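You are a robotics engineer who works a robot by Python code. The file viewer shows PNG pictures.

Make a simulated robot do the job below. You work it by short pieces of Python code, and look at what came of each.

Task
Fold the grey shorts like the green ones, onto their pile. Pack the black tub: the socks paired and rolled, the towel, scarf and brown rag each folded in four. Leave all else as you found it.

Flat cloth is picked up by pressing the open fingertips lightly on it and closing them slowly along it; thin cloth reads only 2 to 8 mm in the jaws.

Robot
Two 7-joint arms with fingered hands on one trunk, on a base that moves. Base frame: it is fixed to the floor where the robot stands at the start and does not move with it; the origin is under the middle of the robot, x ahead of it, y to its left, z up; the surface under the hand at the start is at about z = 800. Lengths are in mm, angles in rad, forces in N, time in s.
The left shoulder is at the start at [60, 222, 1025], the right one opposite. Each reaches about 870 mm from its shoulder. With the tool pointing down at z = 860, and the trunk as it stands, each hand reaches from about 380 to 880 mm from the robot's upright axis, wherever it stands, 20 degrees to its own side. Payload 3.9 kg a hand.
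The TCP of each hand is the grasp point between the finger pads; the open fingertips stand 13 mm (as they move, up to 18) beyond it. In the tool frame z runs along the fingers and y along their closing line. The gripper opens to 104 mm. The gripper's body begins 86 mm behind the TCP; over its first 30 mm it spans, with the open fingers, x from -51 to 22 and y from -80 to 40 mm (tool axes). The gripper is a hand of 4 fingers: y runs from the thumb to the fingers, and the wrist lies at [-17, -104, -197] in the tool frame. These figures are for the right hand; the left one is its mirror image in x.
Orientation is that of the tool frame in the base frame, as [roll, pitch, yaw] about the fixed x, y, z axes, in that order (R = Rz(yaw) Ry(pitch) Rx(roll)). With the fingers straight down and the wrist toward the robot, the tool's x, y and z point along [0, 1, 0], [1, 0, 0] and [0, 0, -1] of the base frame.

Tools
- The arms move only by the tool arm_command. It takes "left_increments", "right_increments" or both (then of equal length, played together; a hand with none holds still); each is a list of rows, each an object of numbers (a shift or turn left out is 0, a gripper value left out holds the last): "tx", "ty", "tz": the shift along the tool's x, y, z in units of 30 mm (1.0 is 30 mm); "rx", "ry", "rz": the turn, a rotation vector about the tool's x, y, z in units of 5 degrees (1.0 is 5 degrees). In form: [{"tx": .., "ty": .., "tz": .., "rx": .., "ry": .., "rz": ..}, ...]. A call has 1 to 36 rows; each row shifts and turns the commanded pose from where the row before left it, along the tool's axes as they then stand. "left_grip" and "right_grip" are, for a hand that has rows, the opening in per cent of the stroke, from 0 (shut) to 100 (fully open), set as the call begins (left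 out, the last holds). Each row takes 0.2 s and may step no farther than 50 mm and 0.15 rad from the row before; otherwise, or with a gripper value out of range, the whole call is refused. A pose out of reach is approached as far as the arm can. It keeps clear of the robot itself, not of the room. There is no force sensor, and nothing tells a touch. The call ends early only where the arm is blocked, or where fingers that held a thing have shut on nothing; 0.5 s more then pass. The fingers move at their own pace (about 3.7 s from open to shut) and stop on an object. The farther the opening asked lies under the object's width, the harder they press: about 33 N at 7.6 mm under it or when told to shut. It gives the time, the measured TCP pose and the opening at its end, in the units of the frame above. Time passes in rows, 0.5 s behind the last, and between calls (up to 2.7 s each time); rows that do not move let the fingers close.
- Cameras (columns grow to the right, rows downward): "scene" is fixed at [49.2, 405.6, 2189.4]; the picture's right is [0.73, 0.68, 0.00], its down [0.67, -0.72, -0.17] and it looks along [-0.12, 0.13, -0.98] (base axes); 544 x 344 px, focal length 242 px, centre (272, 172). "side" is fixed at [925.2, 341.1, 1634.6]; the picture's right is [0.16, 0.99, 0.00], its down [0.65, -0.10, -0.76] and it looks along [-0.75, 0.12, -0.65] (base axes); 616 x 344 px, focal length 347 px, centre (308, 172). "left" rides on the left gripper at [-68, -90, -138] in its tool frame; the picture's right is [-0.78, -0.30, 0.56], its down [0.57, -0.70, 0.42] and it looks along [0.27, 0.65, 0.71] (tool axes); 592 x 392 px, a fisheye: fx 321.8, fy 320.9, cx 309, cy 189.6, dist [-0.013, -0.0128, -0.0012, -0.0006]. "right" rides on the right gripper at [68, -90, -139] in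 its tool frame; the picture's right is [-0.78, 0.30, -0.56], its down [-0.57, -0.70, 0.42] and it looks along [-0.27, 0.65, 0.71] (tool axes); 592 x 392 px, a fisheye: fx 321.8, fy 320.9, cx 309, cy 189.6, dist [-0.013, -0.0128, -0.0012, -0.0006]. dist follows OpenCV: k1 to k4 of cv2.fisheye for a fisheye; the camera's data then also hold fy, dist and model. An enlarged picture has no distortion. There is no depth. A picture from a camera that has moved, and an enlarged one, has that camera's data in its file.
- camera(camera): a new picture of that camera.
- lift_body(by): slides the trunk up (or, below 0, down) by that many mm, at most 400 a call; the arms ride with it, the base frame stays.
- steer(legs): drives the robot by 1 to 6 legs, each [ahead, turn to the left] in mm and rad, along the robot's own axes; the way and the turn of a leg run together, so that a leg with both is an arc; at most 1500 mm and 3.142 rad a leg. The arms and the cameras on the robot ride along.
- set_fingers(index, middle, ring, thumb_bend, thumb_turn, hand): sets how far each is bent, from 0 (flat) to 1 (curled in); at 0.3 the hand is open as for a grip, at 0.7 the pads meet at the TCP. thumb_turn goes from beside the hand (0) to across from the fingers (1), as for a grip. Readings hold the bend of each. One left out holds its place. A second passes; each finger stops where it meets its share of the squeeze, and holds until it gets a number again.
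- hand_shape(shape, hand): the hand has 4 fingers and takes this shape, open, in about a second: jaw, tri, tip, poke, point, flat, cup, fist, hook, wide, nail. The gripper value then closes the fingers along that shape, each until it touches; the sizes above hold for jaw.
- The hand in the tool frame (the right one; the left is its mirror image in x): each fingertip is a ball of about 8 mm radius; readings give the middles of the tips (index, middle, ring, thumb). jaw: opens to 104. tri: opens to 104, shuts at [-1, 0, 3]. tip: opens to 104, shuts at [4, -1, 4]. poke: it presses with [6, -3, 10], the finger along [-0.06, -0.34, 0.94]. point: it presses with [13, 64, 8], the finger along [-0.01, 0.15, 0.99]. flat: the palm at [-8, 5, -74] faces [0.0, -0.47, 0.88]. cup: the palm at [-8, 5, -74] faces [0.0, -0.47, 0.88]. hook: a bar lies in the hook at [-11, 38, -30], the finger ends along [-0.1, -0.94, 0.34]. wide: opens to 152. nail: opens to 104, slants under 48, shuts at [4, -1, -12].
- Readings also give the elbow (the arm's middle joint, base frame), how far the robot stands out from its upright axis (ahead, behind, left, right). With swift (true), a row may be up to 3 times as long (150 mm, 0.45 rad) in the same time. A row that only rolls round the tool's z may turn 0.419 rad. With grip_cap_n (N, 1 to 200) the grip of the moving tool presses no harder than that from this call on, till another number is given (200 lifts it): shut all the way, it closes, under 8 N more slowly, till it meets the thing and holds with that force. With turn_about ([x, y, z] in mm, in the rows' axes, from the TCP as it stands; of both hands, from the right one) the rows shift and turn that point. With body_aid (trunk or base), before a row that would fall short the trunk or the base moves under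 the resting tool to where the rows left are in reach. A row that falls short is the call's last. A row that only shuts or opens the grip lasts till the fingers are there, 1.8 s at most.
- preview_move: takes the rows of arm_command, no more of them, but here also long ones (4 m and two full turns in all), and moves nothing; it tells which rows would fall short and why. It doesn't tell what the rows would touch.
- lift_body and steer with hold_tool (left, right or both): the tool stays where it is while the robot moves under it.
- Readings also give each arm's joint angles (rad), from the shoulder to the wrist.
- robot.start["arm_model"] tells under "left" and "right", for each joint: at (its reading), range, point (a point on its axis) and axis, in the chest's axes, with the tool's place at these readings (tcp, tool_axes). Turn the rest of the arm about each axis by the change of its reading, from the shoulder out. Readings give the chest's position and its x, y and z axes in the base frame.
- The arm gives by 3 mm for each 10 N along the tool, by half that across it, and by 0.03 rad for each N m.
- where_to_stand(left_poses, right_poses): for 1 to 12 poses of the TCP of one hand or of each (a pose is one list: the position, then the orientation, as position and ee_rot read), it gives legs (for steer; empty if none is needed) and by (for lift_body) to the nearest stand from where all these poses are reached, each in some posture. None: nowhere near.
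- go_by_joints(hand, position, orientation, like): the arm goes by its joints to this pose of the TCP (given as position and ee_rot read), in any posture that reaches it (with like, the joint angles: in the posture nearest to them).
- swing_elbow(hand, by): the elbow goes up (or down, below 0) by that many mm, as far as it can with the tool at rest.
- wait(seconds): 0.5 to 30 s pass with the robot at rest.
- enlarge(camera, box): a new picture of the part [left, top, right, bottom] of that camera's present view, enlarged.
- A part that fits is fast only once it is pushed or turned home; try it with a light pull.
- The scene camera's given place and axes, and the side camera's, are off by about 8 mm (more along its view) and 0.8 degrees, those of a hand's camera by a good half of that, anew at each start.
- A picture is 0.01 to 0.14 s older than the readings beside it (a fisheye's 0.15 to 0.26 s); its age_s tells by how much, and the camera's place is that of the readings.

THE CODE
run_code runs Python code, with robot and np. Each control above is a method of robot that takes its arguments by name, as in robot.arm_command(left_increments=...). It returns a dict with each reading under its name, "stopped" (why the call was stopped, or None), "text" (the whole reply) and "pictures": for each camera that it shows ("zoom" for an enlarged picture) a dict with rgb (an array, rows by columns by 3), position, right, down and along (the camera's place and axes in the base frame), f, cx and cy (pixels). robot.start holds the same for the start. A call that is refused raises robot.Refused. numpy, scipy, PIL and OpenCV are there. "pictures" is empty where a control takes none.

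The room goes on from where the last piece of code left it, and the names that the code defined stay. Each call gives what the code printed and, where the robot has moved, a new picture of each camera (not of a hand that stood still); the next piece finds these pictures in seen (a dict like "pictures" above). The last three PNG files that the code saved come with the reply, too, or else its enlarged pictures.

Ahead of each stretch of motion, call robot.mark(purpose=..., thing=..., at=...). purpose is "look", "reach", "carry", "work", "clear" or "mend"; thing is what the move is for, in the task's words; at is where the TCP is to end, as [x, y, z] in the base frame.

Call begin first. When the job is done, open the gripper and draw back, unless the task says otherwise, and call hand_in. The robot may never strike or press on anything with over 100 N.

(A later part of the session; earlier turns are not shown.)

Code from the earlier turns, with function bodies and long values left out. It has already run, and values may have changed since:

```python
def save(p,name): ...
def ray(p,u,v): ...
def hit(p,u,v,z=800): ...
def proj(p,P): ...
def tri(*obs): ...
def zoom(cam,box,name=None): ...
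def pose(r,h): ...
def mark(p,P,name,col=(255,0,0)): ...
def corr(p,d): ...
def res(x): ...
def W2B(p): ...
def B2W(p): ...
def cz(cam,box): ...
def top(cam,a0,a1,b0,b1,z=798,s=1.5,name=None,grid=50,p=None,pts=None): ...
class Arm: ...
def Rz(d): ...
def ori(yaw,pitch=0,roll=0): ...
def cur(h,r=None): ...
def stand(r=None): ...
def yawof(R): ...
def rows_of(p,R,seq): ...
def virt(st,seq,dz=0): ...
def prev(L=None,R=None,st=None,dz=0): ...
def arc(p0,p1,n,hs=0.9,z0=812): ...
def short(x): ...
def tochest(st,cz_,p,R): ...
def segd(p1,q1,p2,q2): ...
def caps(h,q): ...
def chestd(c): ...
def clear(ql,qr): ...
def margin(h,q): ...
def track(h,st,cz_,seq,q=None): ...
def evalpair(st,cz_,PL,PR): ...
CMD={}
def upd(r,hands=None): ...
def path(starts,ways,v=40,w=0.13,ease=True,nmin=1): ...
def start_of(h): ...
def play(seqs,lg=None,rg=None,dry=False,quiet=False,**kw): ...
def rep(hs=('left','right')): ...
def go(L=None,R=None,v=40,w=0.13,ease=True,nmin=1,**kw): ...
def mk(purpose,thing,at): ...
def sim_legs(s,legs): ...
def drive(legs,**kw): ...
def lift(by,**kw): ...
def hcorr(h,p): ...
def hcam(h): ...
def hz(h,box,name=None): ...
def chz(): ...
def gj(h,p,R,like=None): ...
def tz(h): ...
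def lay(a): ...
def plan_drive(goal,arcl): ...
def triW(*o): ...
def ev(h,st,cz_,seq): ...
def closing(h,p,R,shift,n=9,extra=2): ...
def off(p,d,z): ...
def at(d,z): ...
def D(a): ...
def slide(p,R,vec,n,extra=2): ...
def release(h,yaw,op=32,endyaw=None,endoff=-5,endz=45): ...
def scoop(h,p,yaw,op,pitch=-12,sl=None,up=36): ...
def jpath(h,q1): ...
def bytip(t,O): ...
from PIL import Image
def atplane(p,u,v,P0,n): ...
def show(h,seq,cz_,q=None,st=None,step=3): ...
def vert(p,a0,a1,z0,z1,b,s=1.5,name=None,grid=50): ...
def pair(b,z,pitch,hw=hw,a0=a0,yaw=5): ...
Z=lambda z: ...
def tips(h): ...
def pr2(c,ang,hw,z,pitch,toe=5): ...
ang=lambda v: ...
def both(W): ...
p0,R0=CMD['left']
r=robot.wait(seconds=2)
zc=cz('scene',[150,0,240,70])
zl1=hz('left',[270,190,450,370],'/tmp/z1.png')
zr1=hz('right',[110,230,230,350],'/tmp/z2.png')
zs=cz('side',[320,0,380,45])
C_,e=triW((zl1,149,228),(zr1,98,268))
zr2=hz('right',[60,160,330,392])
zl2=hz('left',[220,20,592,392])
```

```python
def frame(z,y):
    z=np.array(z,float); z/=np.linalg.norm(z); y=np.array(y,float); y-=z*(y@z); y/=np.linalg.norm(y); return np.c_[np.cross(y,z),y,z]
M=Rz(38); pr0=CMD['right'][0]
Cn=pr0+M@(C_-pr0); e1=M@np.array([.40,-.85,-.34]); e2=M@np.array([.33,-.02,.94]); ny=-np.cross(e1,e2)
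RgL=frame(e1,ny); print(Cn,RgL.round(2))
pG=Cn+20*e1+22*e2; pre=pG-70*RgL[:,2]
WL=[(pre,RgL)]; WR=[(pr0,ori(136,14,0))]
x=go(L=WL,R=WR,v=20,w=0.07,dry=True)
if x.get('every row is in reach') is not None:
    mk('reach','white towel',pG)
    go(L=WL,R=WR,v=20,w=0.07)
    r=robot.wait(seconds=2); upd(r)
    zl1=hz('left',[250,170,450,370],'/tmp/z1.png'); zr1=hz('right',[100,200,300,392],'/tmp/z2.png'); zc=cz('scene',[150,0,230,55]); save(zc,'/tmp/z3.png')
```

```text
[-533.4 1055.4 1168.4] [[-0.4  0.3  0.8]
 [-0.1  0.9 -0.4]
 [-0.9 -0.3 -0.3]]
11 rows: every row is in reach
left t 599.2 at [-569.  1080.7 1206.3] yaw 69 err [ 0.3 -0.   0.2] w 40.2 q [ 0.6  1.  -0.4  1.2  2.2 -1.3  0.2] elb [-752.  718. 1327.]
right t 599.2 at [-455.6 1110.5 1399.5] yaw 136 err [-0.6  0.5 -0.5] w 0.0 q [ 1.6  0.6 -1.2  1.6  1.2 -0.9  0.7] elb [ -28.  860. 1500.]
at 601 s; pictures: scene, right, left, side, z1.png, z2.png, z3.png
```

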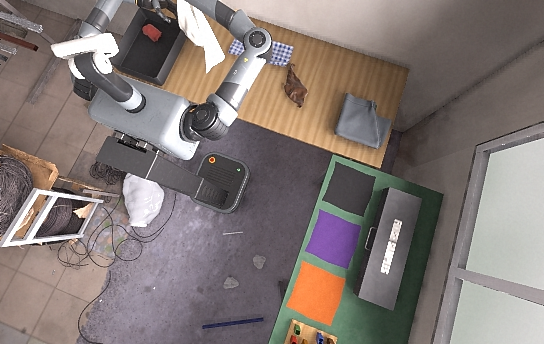

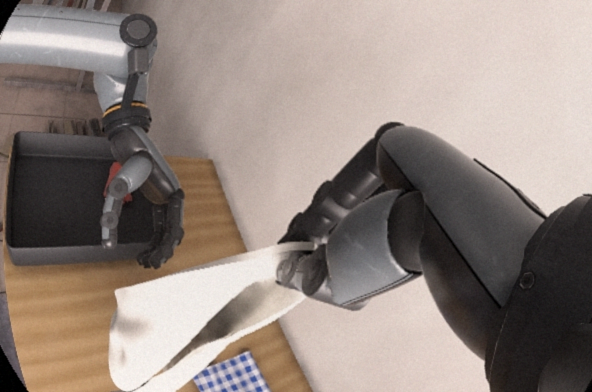

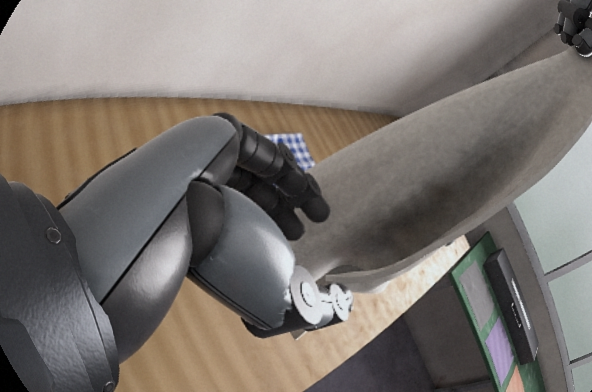

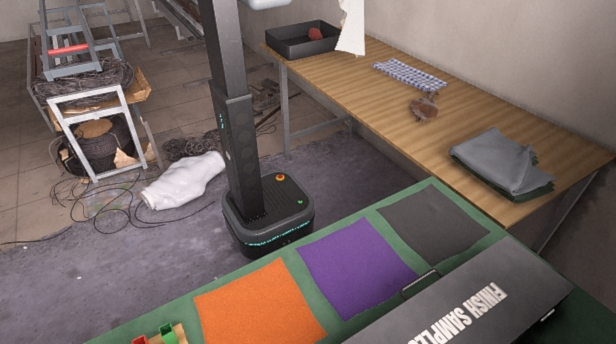

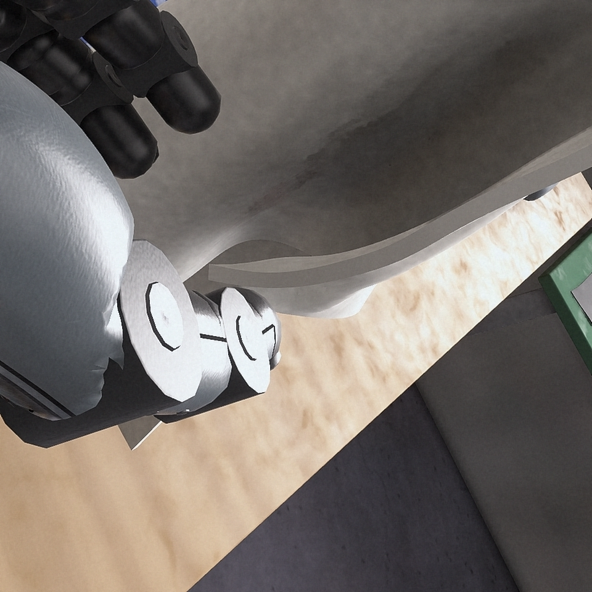

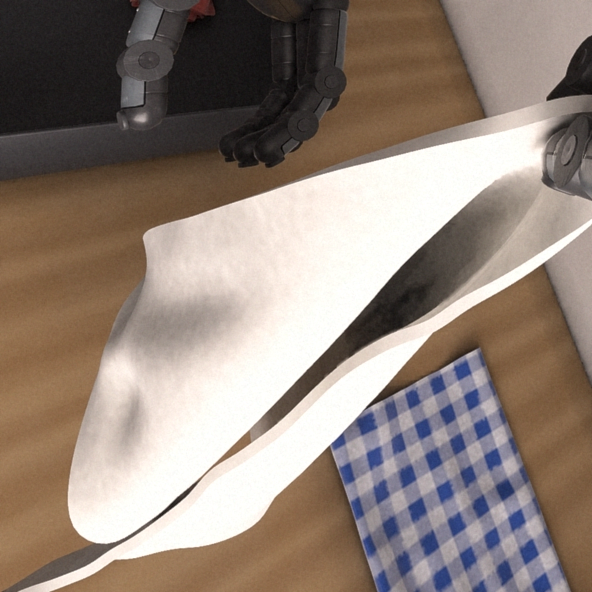

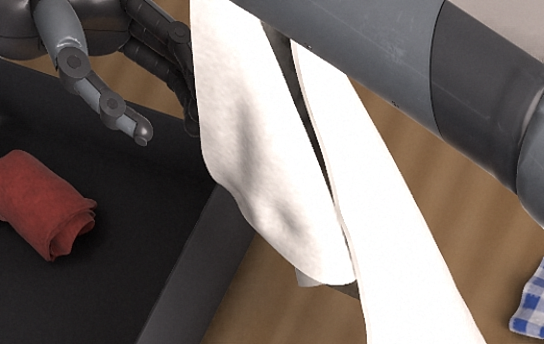

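```python
C2,e=triW((zl1,208,272),(zr1,145,233)); print(C2,e,Cn)
pG=C2+20*e1+22*e2
if max(e)<6 and np.linalg.norm(C2-Cn)<30:
    mk('reach','white towel',pG)
    go(L=[(pG-35*RgL[:,2],RgL),(pG,RgL)],v=16)
    hz('left',[250,150,450,350],'/tmp/z1.png'); hz('right',[60,190,220,350],'/tmp/z2.png')
```

```text
[-530.8 1058.5 1164.6] [3.4, 3.4] [-533.4 1055.4 1168.4]
left t 603.0 at [-507.7 1054.2 1178.7] yaw 69 err [ 0.4 -0.   0.2] w 40.2 q [ 0.5  1.  -0.4  1.5  2.1 -1.1  0.3] elb [-756.  694. 1312.]
at 604 s; pictures: scene, left, side, z1.png, z2.png
```

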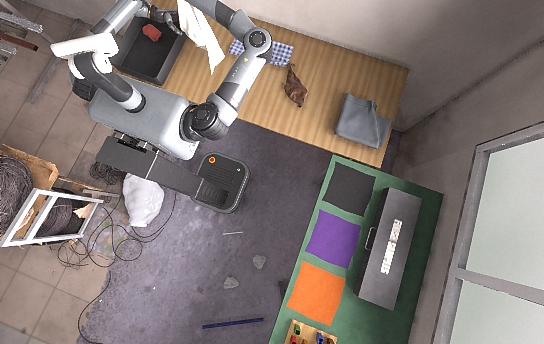

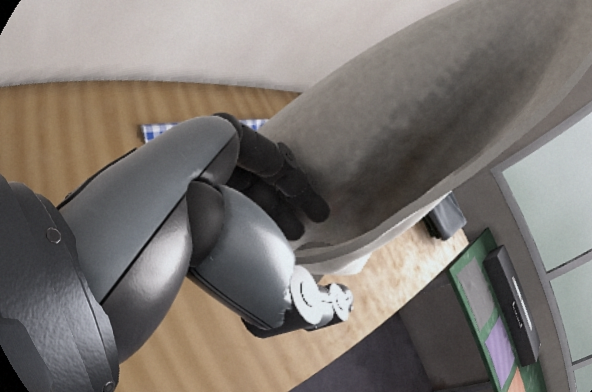

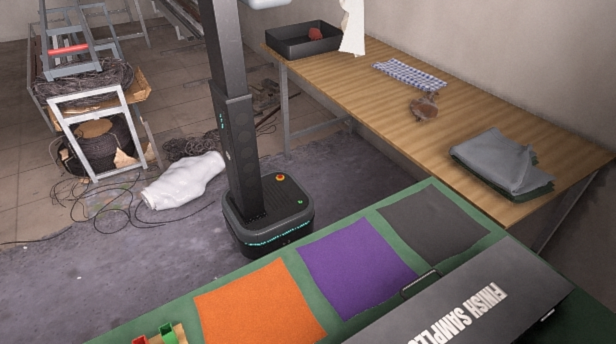

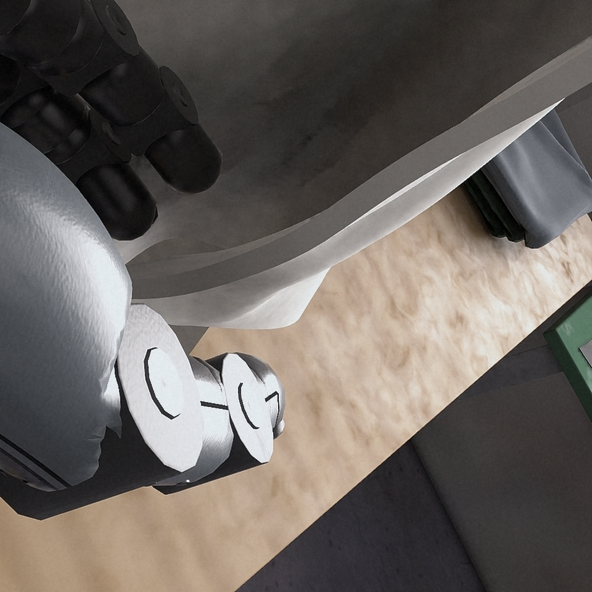

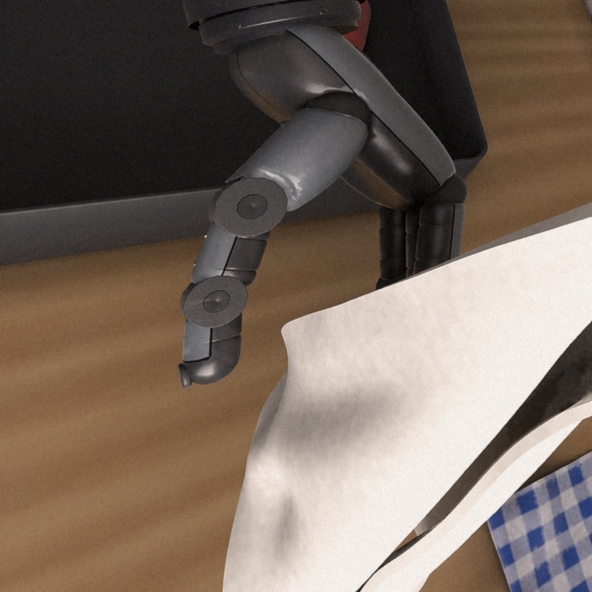

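```python
play({'left':[CMD['left']]*8},lg=0,grip_cap_n=14)
mk('work','white towel',(-630,1080,1340))
WL=[((-580,1062,1255),ori(74,0,-40)),((-634,1080,1340),ori(84,12,-4))]; WR=[((-430,1100,1385),ori(116,13,2)),((-406,1080,1340),ori(96,12,4))]
seq=path({h:start_of(h) for h in ('left','right')},{'left':WL,'right':WR},v=24,w=0.11)
print([round(np.linalg.norm(a[0]-b[0])) for a,b in zip(seq['left'],seq['right'])])
x=play(seq,dry=True)
if x.get('every row is in reach') is not None:
    play(seq); r=robot.wait(seconds=1.5); upd(r)
    i1=vert(hcam('left'),-720,-320,760,1400,1080,s=1.2); i2=vert(hcam('right'),-720,-320,760,1400,1080,s=1.2)
    Image.fromarray(np.hstack([i1,i2])).save('/tmp/z1.png'); zs=cz('side',[305,0,395,75]); save(zs,'/tmp/z2.png'); zc=cz('scene',[160,0,250,85]); save(zc,'/tmp/z3.png')
```

```text
left t 608.9 at [-507.6 1054.5 1178.8] yaw 69 err [0.5 0.3 0.3] w 0.0 q [ 0.5  1.  -0.4  1.5  2.1 -1.1  0.3] elb [-756.  695. 1312.]
[229, 220, 212, 207, 204, 202, 202, 203, 207, 212, 218, 225, 228]
13 rows: every row is in reach
left t 611.9 at [-634.2 1079.7 1340.4] yaw 84 err [-0.2 -0.3  0.4] w 0.0 q [ 0.4  1.7 -0.3  2.1  1.2 -0.8  0.7] elb [-813.  616. 1480.]
right t 611.9 at [-406.7 1080.8 1339.2] yaw 96 err [-0.7  0.8 -0.8] w 0.0 q [ 1.5  0.7 -1.3  1.9  0.8 -1.4  1.6] elb [ -20.  861. 1481.]
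at 616 s; pictures: scene, right, left, side, z1.png, z2.png, z3.png
```

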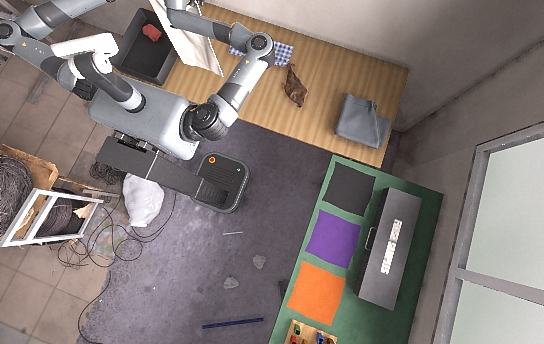

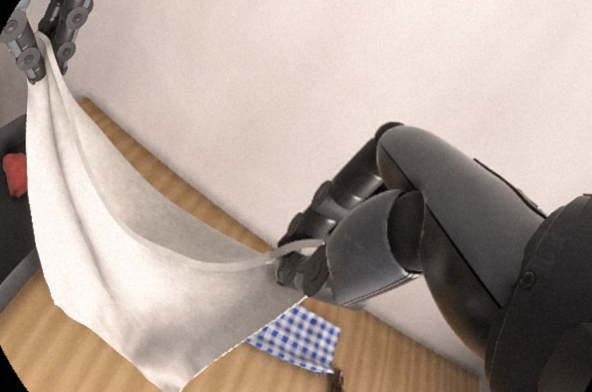

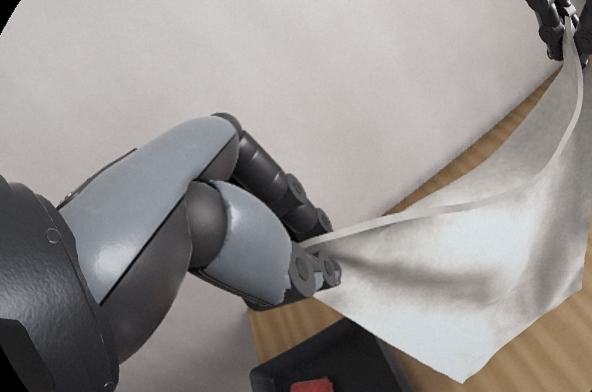

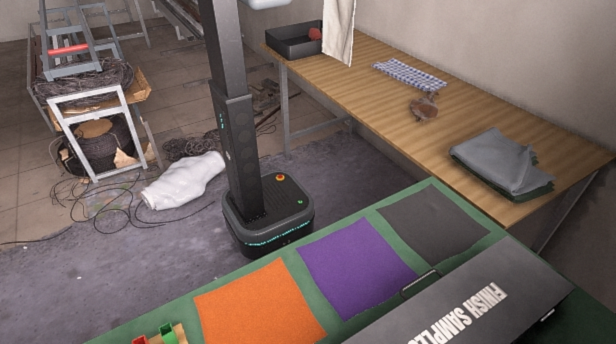

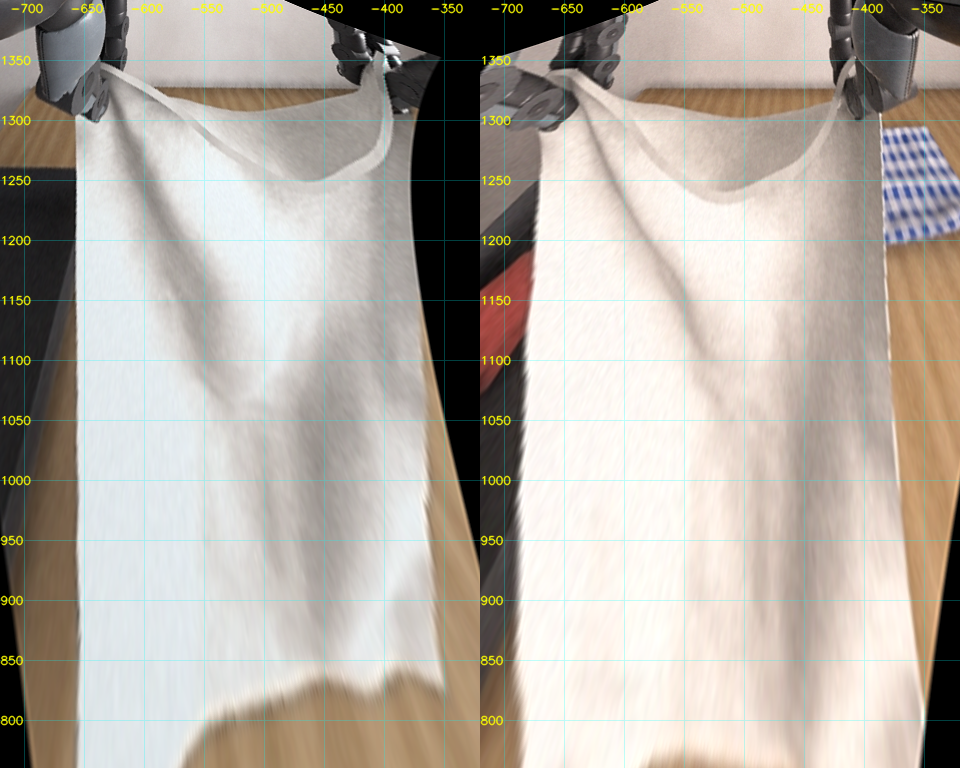

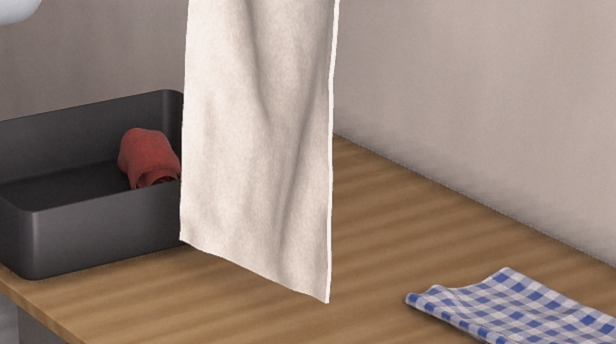

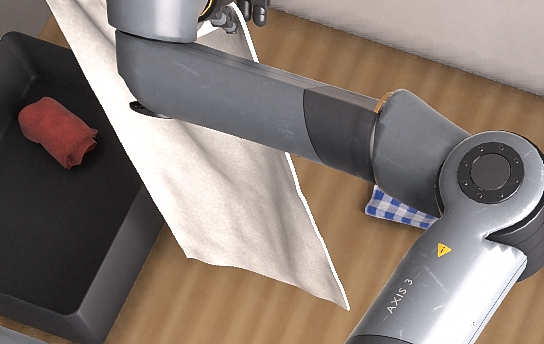

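```python
print(triW((zs,181,239),(zc,188,257)),triW((zs,328,303),(zc,348,309)))
W=[pr2((-515,1070),0,128,1335,10,3)]
go(L=[w[0] for w in W],R=[w[1] for w in W],v=6)
i1=vert(hcam('left'),-720,-320,1160,1400,1070,s=1.2); i2=vert(hcam('right'),-720,-320,1160,1400,1070,s=1.2)
Image.fromarray(np.hstack([i1,i2])).save('/tmp/z1.png')
```

```text
(array([-638.5, 1052.1,  847.8]), [1.3, 1.3]) (array([-362.4, 1057.5,  866.6]), [9.0, 9.0])
left t 617.1 at [-641.  1069.5 1335.5] yaw 87 err [ 2.  -0.5  0.5] w 0.0 q [ 0.4  1.7 -0.3  2.2  1.2 -0.9  0.8] elb [-812.  614. 1486.]
right t 617.1 at [-389.6 1069.7 1334.9] yaw 93 err [-2.6 -0.3 -0.1] w 0.0 q [ 1.6  0.7 -1.3  1.9  0.8 -1.5  1.6] elb [ -22.  860. 1486.]
at 618 s; pictures: scene, right, left, side, z1.png
```

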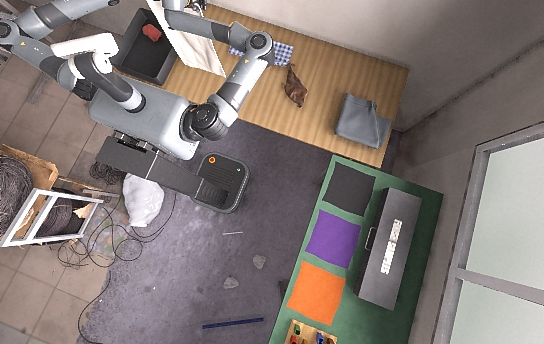

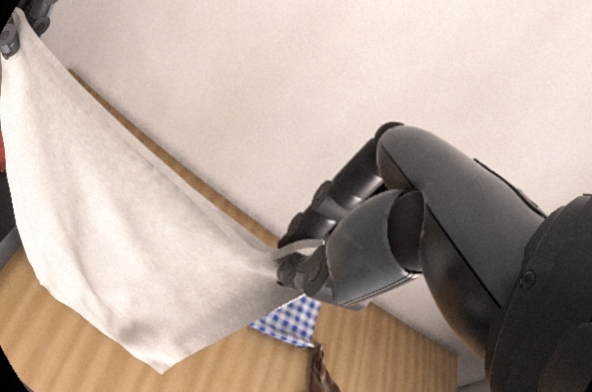

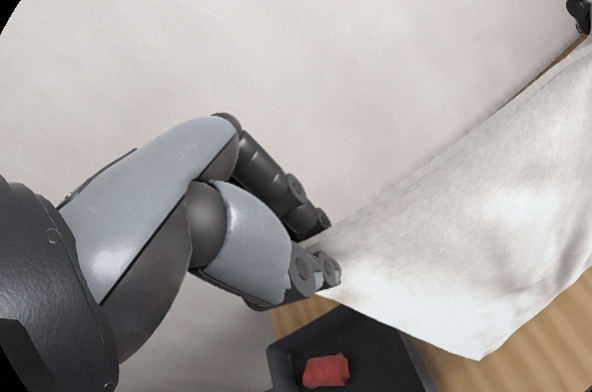

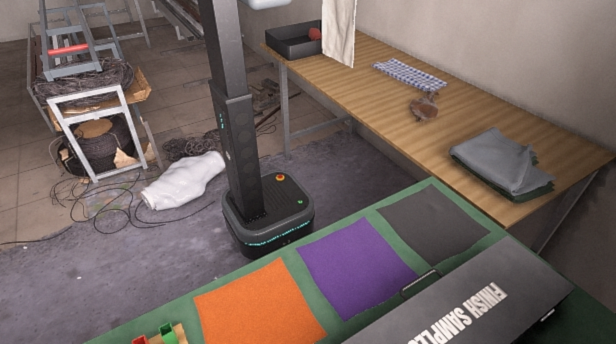

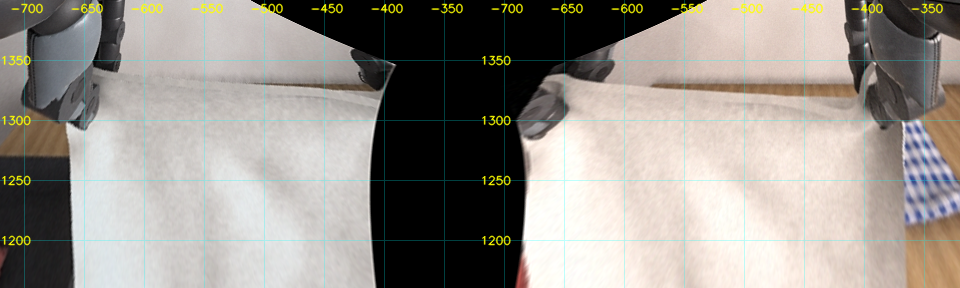

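```python
mk('work','white towel',(-391,1200,1035))
lift(-30)
W1=[pr2((-515,1000),0,124,1300,5,3),pr2((-515,972),0,124,1280,3,3),pr2((-515,1085),0,124,1168,9,3),pr2((-515,1185),0,124,1062,15,3),pr2((-515,1200),0,124,1032,17,3)]
WL,WR=both(W1)
x=go(L=WL,R=WR,v=22,dry=True)
if x.get('every row is in reach') is not None:
    go(L=WL,R=WR,v=22)
    top('scene',-740,-280,860,1300,s=2,name='/tmp/z1.png'); zs=cz('side',[305,15,405,95]); save(zs,'/tmp/z2.png')
```

```text
chest [-468.5, 336.0, 1411.5] None
22 rows: every row is in reach
left t 624.9 at [-640.7 1199.7 1031. ] yaw 87 err [-1.7 -0.3 -1. ] w 0.0 q [ 0.5  0.9 -0.8  1.4  0.4 -0.5  0.8] elb [-733.  708. 1259.]
right t 624.9 at [-390.8 1200.4 1031.4] yaw 93 err [ 0.2  0.4 -0.6] w 0.0 q [ 1.2  0.2 -1.7  1.   0.3 -0.9  1.8] elb [-105.  848. 1315.]
at 625 s; pictures: scene, right, left, side, z1.png, z2.png
```

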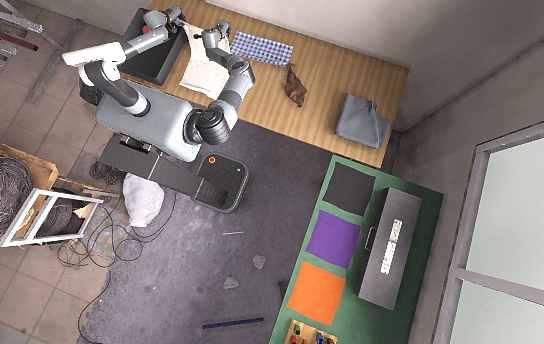

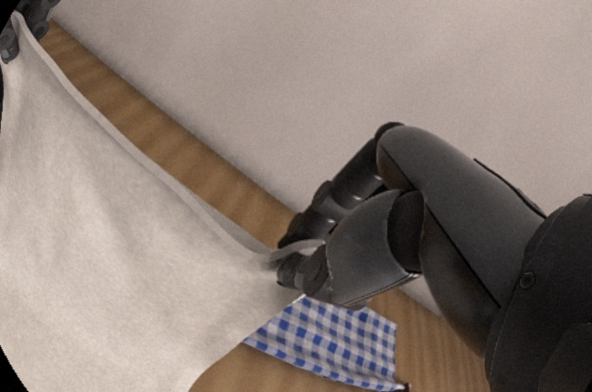

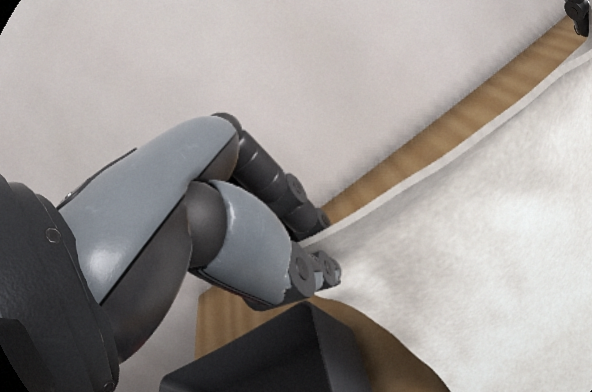

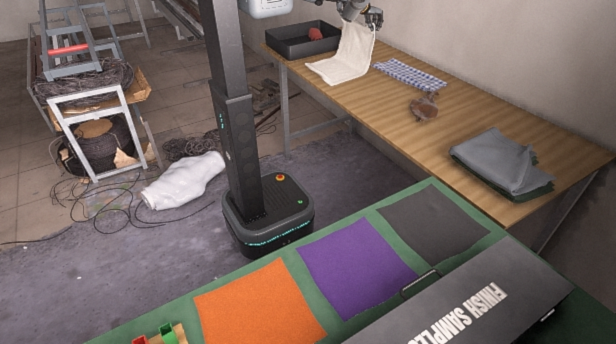

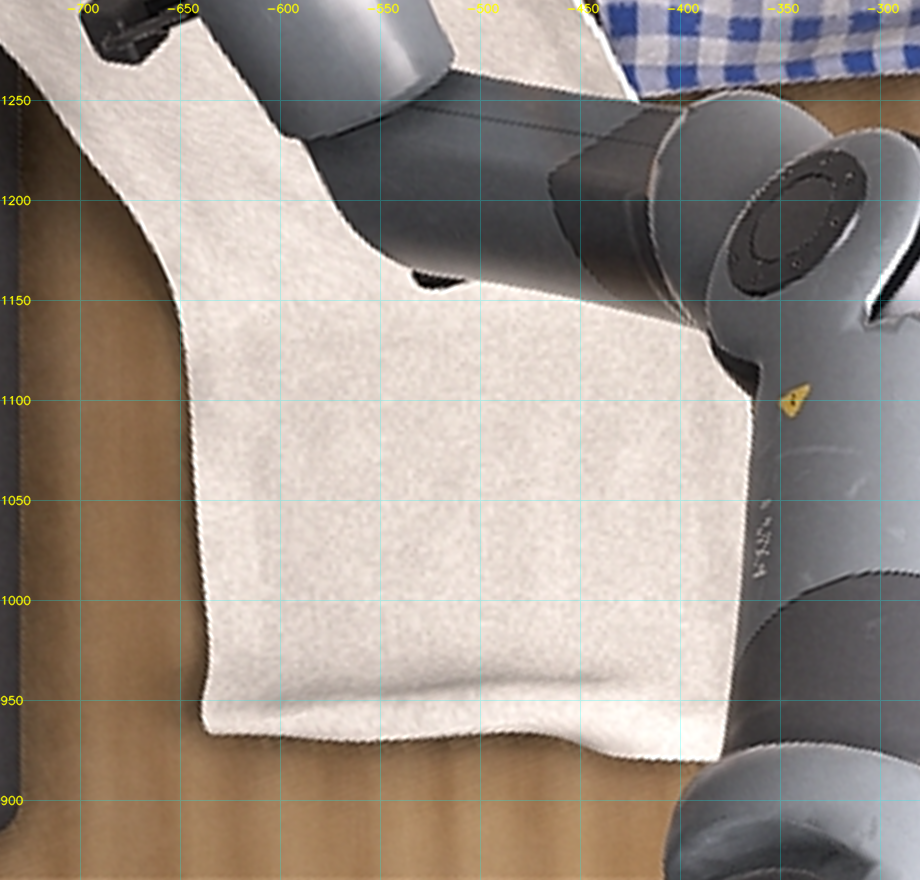

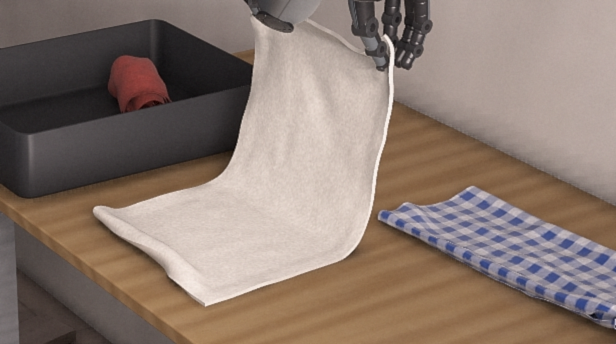

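```python
zs=cz('side',[312,56,352,90]); save(zs,'/tmp/z1.png'); zc=cz('scene',[174,72,222,102]); save(zc,'/tmp/z2.png'); top('side',-700,-320,880,1220,z=800,s=2.4,name='/tmp/z3.png');
```

```text
at 625 s; pictures: z1.png, z2.png, z3.png
```

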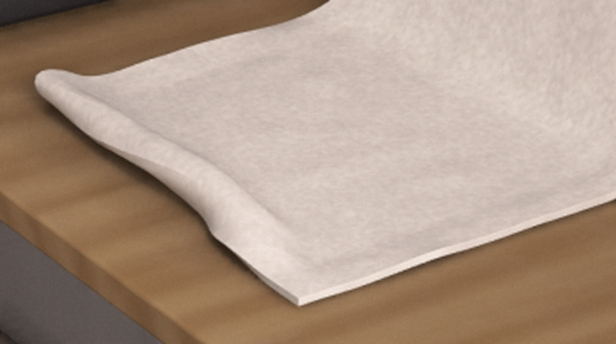

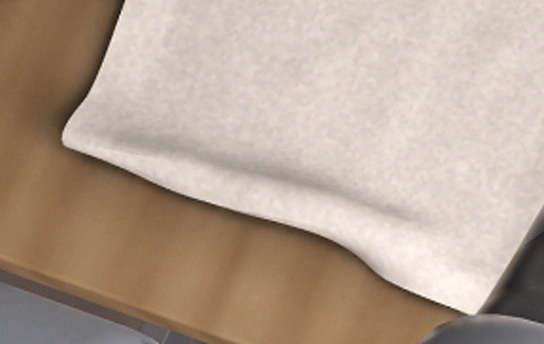

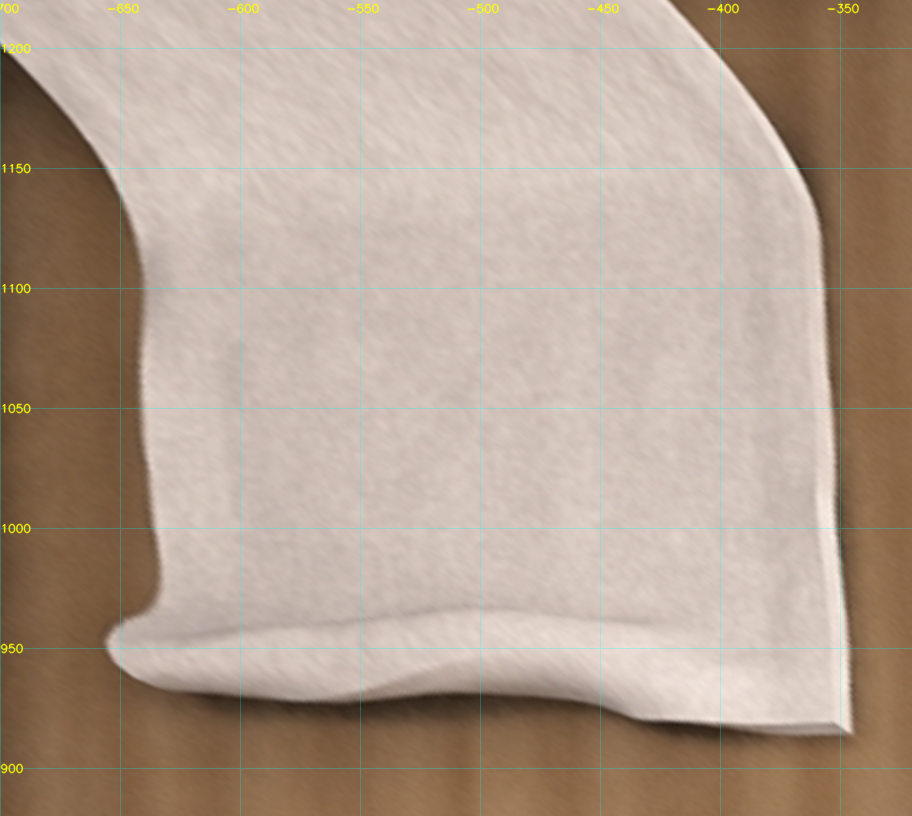

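```python
W1=[pr2((-512,1205),0,124,1090,20,3),pr2((-510,1232),0,124,1135,26,3)]
WL,WR=both(W1)
x=go(L=WL,R=WR,v=16,dry=True)
if x.get('every row is in reach') is not None:
    mk('work','white towel',(-386,1232,1135))
    go(L=WL,R=WR,v=16)
    zs=cz('side',[305,25,405,95]); save(zs,'/tmp/z1.png'); top('side',-700,-320,880,1220,z=800,s=2.4,name='/tmp/z2.png')
```

```text
9 rows: every row is in reach
left t 627.6 at [-635.  1232.1 1134.5] yaw 87 err [-1.   0.1 -0.5] w 0.0 q [ 0.5  1.  -0.7  1.5  0.3 -0.5  0.9] elb [-741.  713. 1274.]
right t 627.6 at [-385.6 1233.1 1134.1] yaw 93 err [ 0.4  1.1 -0.9] w 0.0 q [ 1.4  0.4 -1.7  1.2  0.3 -0.9  1.8] elb [ -84.  861. 1359.]
at 629 s; pictures: scene, right, left, side, z1.png, z2.png
```

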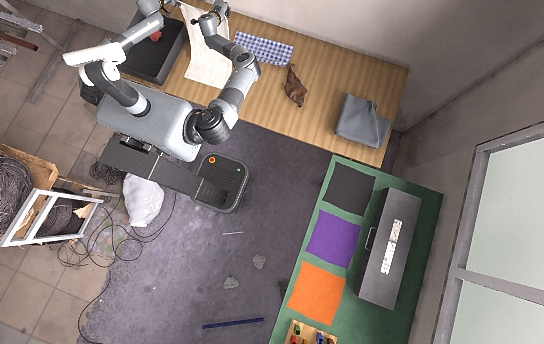

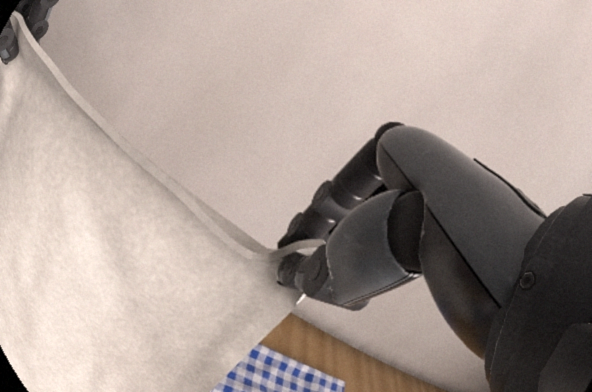

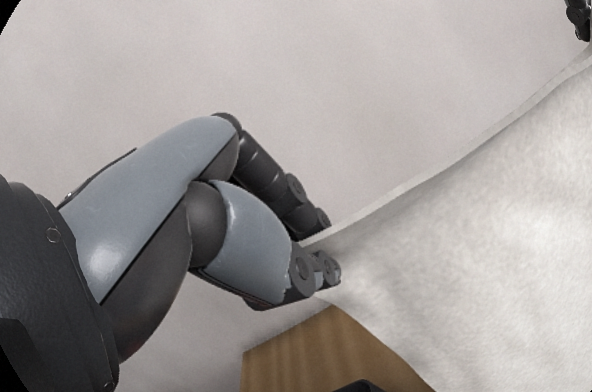

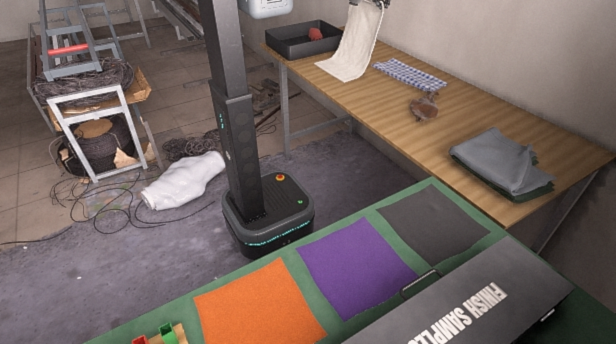

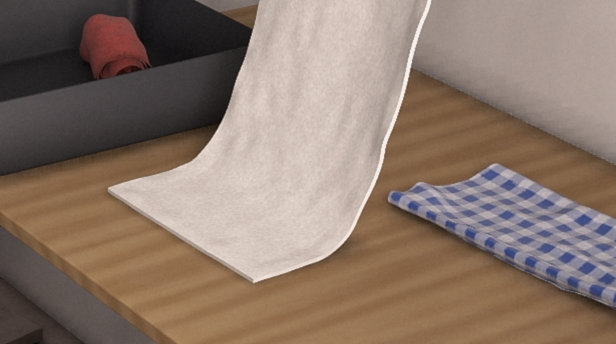

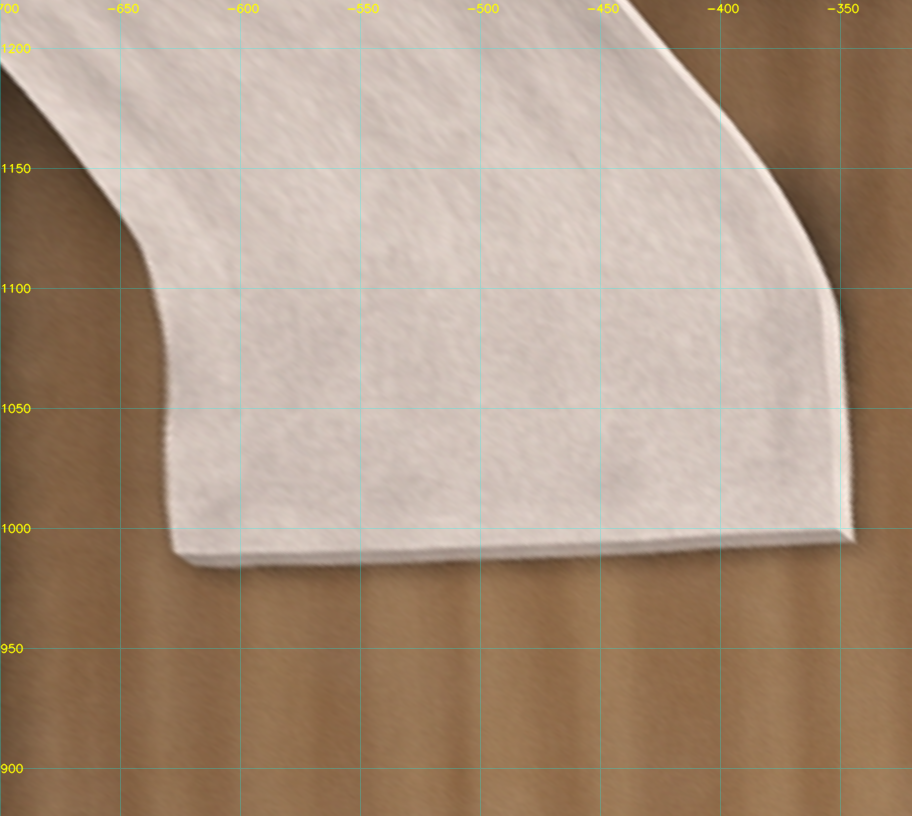

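```python
mk('work','white towel',(-368,1012,845))
lift(-100)
W2=[pr2((-503,1232),1,124,1020,24,3),pr2((-498,1168),1.5,124,995,26,3),pr2((-494,1085),2,124,930,32,3),pr2((-492,1028),2,124,872,38,3),pr2((-491,1008),2,124,845,42,3)]
WL,WR=both(W2)
x=go(L=WL,R=WR,v=20,dry=True)
if x.get('every row is in reach') is not None:
    go(L=WL,R=WR,v=20)
    zs=cz('side',[305,35,405,100]); save(zs,'/tmp/z1.png'); top('scene',-720,-280,900,1320,z=805,s=2,name='/tmp/z2.png')
```

```text
chest [-468.6, 336.0, 1308.8] None
17 rows: every row is in reach
left t 635.4 at [-613.2 1003.6  845.8] yaw 89 err [ 1.8 -0.1  0.8] w 0.0 q [-0.4  0.   0.1  1.5 -0.8  0.2  0.8] elb [-538.  482. 1029.]
right t 635.4 at [-368.8 1012.1  844.7] yaw 95 err [-1.8 -0.2 -0.3] w 0.0 q [ 0.9  0.3 -2.   1.3 -0.5 -1.4  2.3] elb [ -58.  795. 1129.]
at 636 s; pictures: scene, right, left, side, z1.png, z2.png
```

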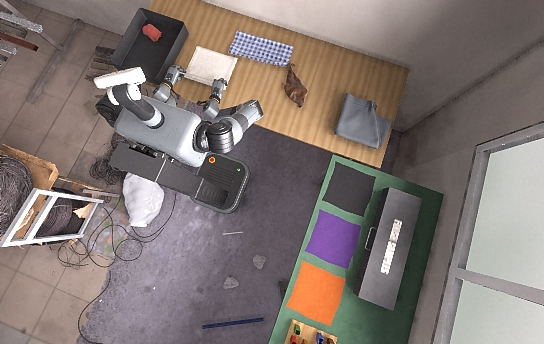

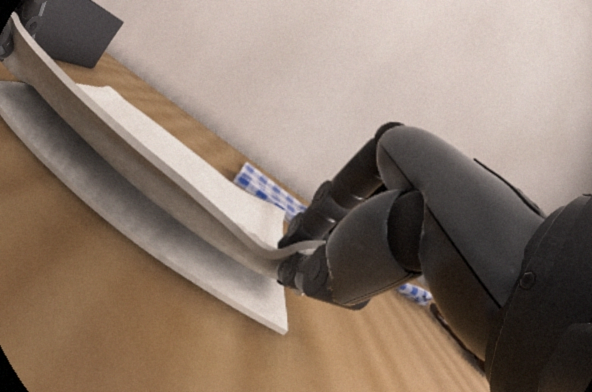

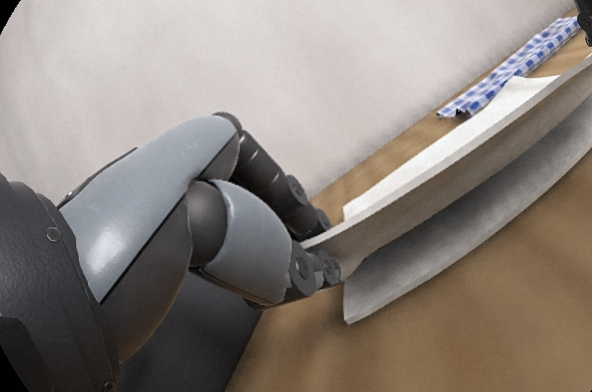

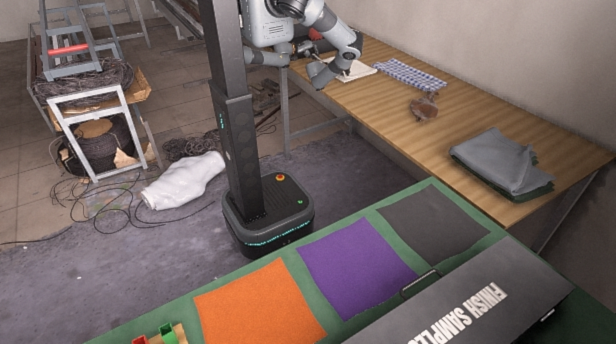

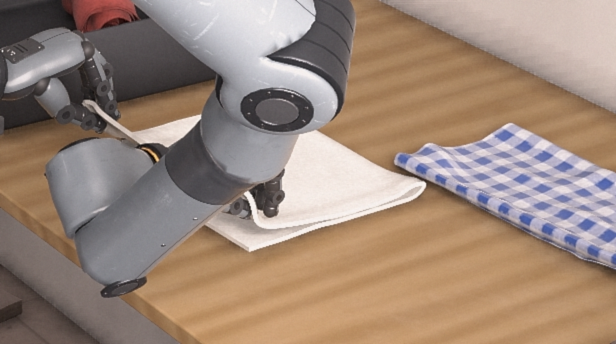

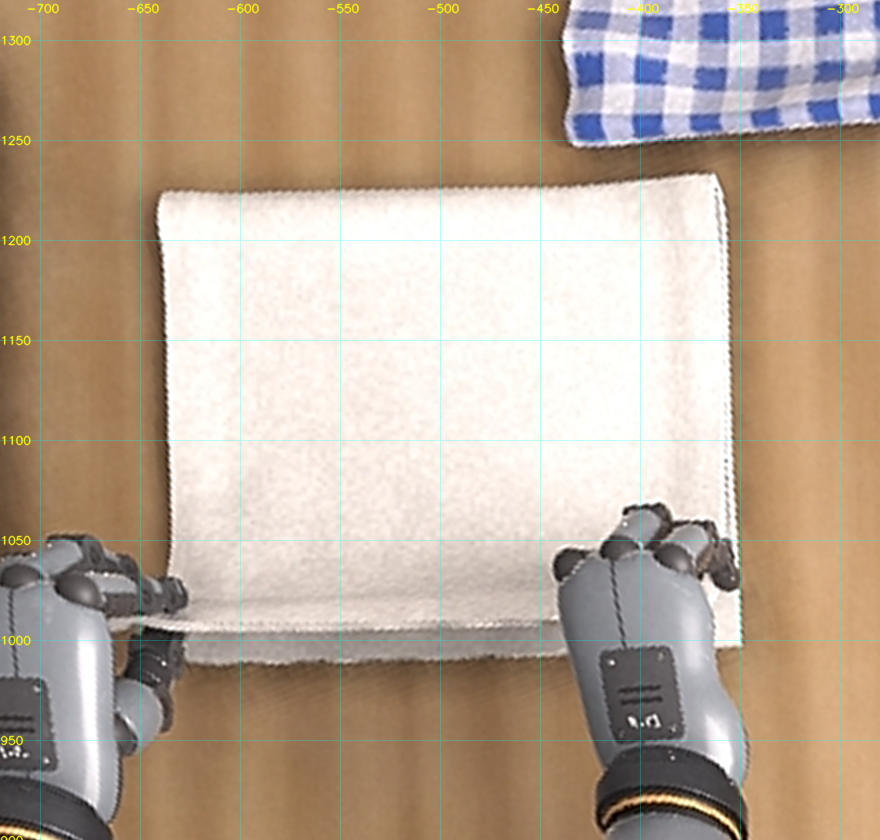

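```python
W=[pr2((-491,1013),2,123,834,42,3)]; WL,WR=both(W)
go(L=WL,R=WR,v=8,quiet=True)
mk('clear','white towel',(-368,960,880))
sq={h:[CMD[h]]*3+slide(*CMD[h],np.array([0,-36,8.]),4,0) for h in ('left','right')}
play(sq,lg=18,rg=18)
zs=cz('side',[305,35,405,100]); save(zs,'/tmp/z1.png'); top('scene',-720,-280,900,1320,z=805,s=2,name='/tmp/z2.png');
```

```text
left t 639.1 at [-616.   972.3  842.3] yaw 89 err [-2.1 -0.4  0.3] w 20.3 q [-0.4  0.   0.1  1.6 -0.8  0.3  0.8] elb [-531.  457. 1035.]
right t 639.1 at [-366.9  981.3  841.2] yaw 95 err [ 1.1 -0.  -0.8] w 19.5 q [ 0.9  0.3 -2.   1.4 -0.5 -1.5  2.3] elb [ -54.  788. 1122.]
at 639 s; pictures: scene, right, left, side, z1.png, z2.png
```

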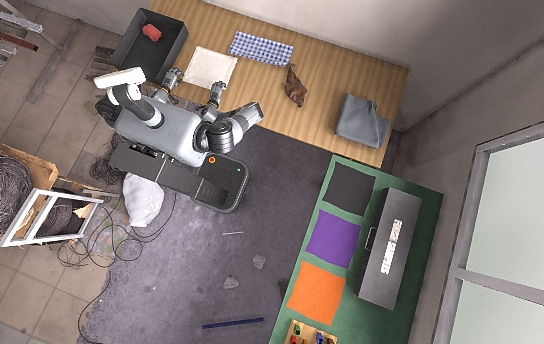

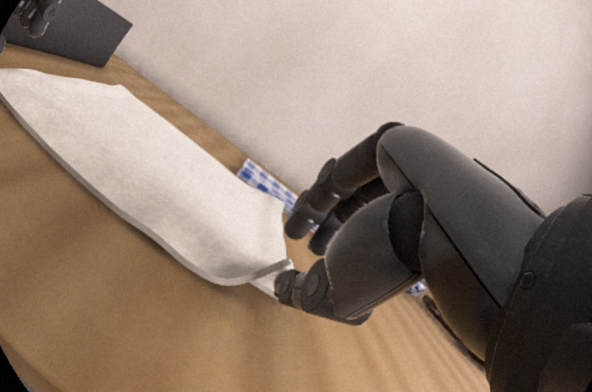

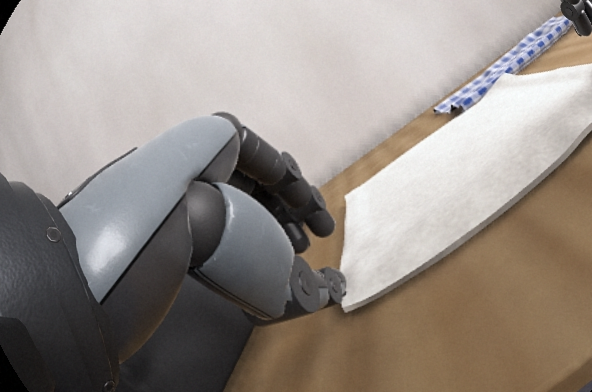

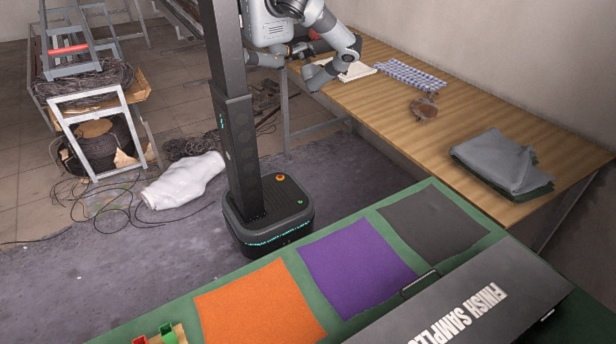

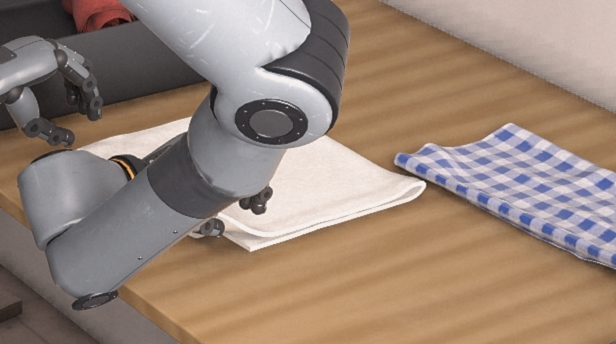

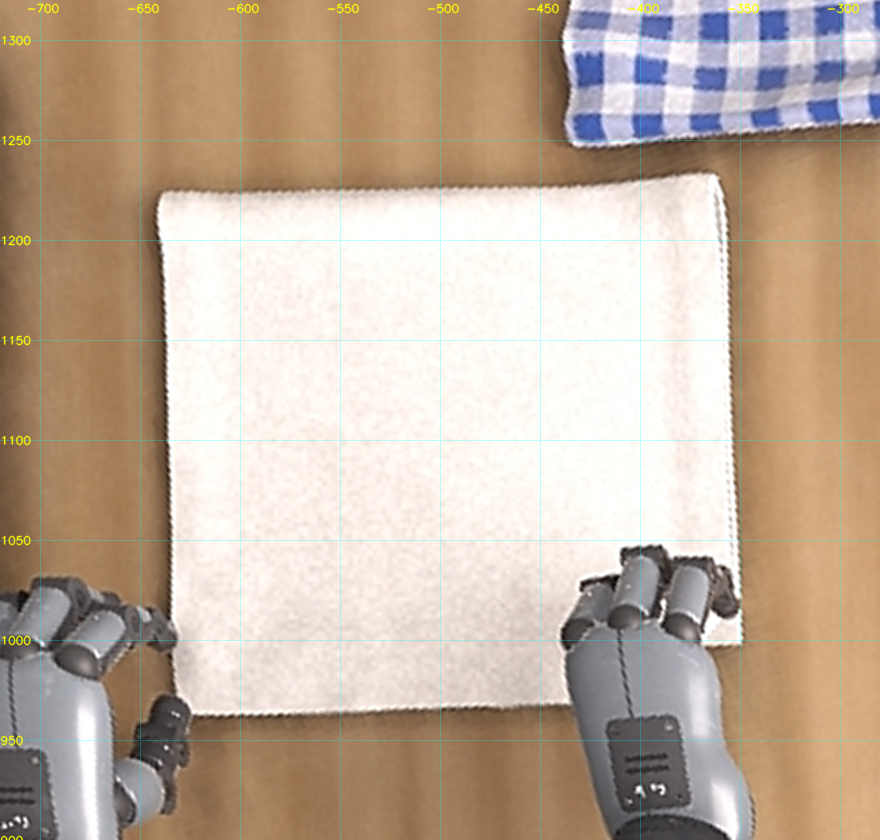

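```python
mk('clear','white towel',(-340,960,900))
WL=[((-625,955,862),ori(89,38)),((-620,1000,930),ori(95,15))]; WR=[((-352,955,852),ori(95,40)),((-320,1000,930),ori(105,15))]
x=go(L=WL,R=WR,v=25,dry=True)
if x.get('every row is in reach') is not None: go(L=WL,R=WR,v=25)
top('scene',-1150,-250,820,1340,z=882,s=1.3,name='/tmp/z1.png'); top('scene',-1150,-150,-50,1000,z=100,s=0.9,name='/tmp/z2.png',grid=100); zs=cz('side',[305,35,405,100]); save(zs,'/tmp/z3.png')
```

```text
7 rows: every row is in reach
left t 641.1 at [-621.   999.4  930. ] yaw 95 err [-1.  -0.6 -0. ] w 20.3 q [-0.2  1.  -0.4  2.1 -0.  -0.8  1.1] elb [-764.  533. 1139.]
right t 641.1 at [-319.  1000.3  929.6] yaw 105 err [ 1.   0.3 -0.4] w 19.5 q [ 1.2  0.8 -1.9  2.  -0.  -1.1  2. ] elb [  47.  824. 1245.]
at 641 s; pictures: scene, right, left, side, z1.png, z2.png, z3.png
```

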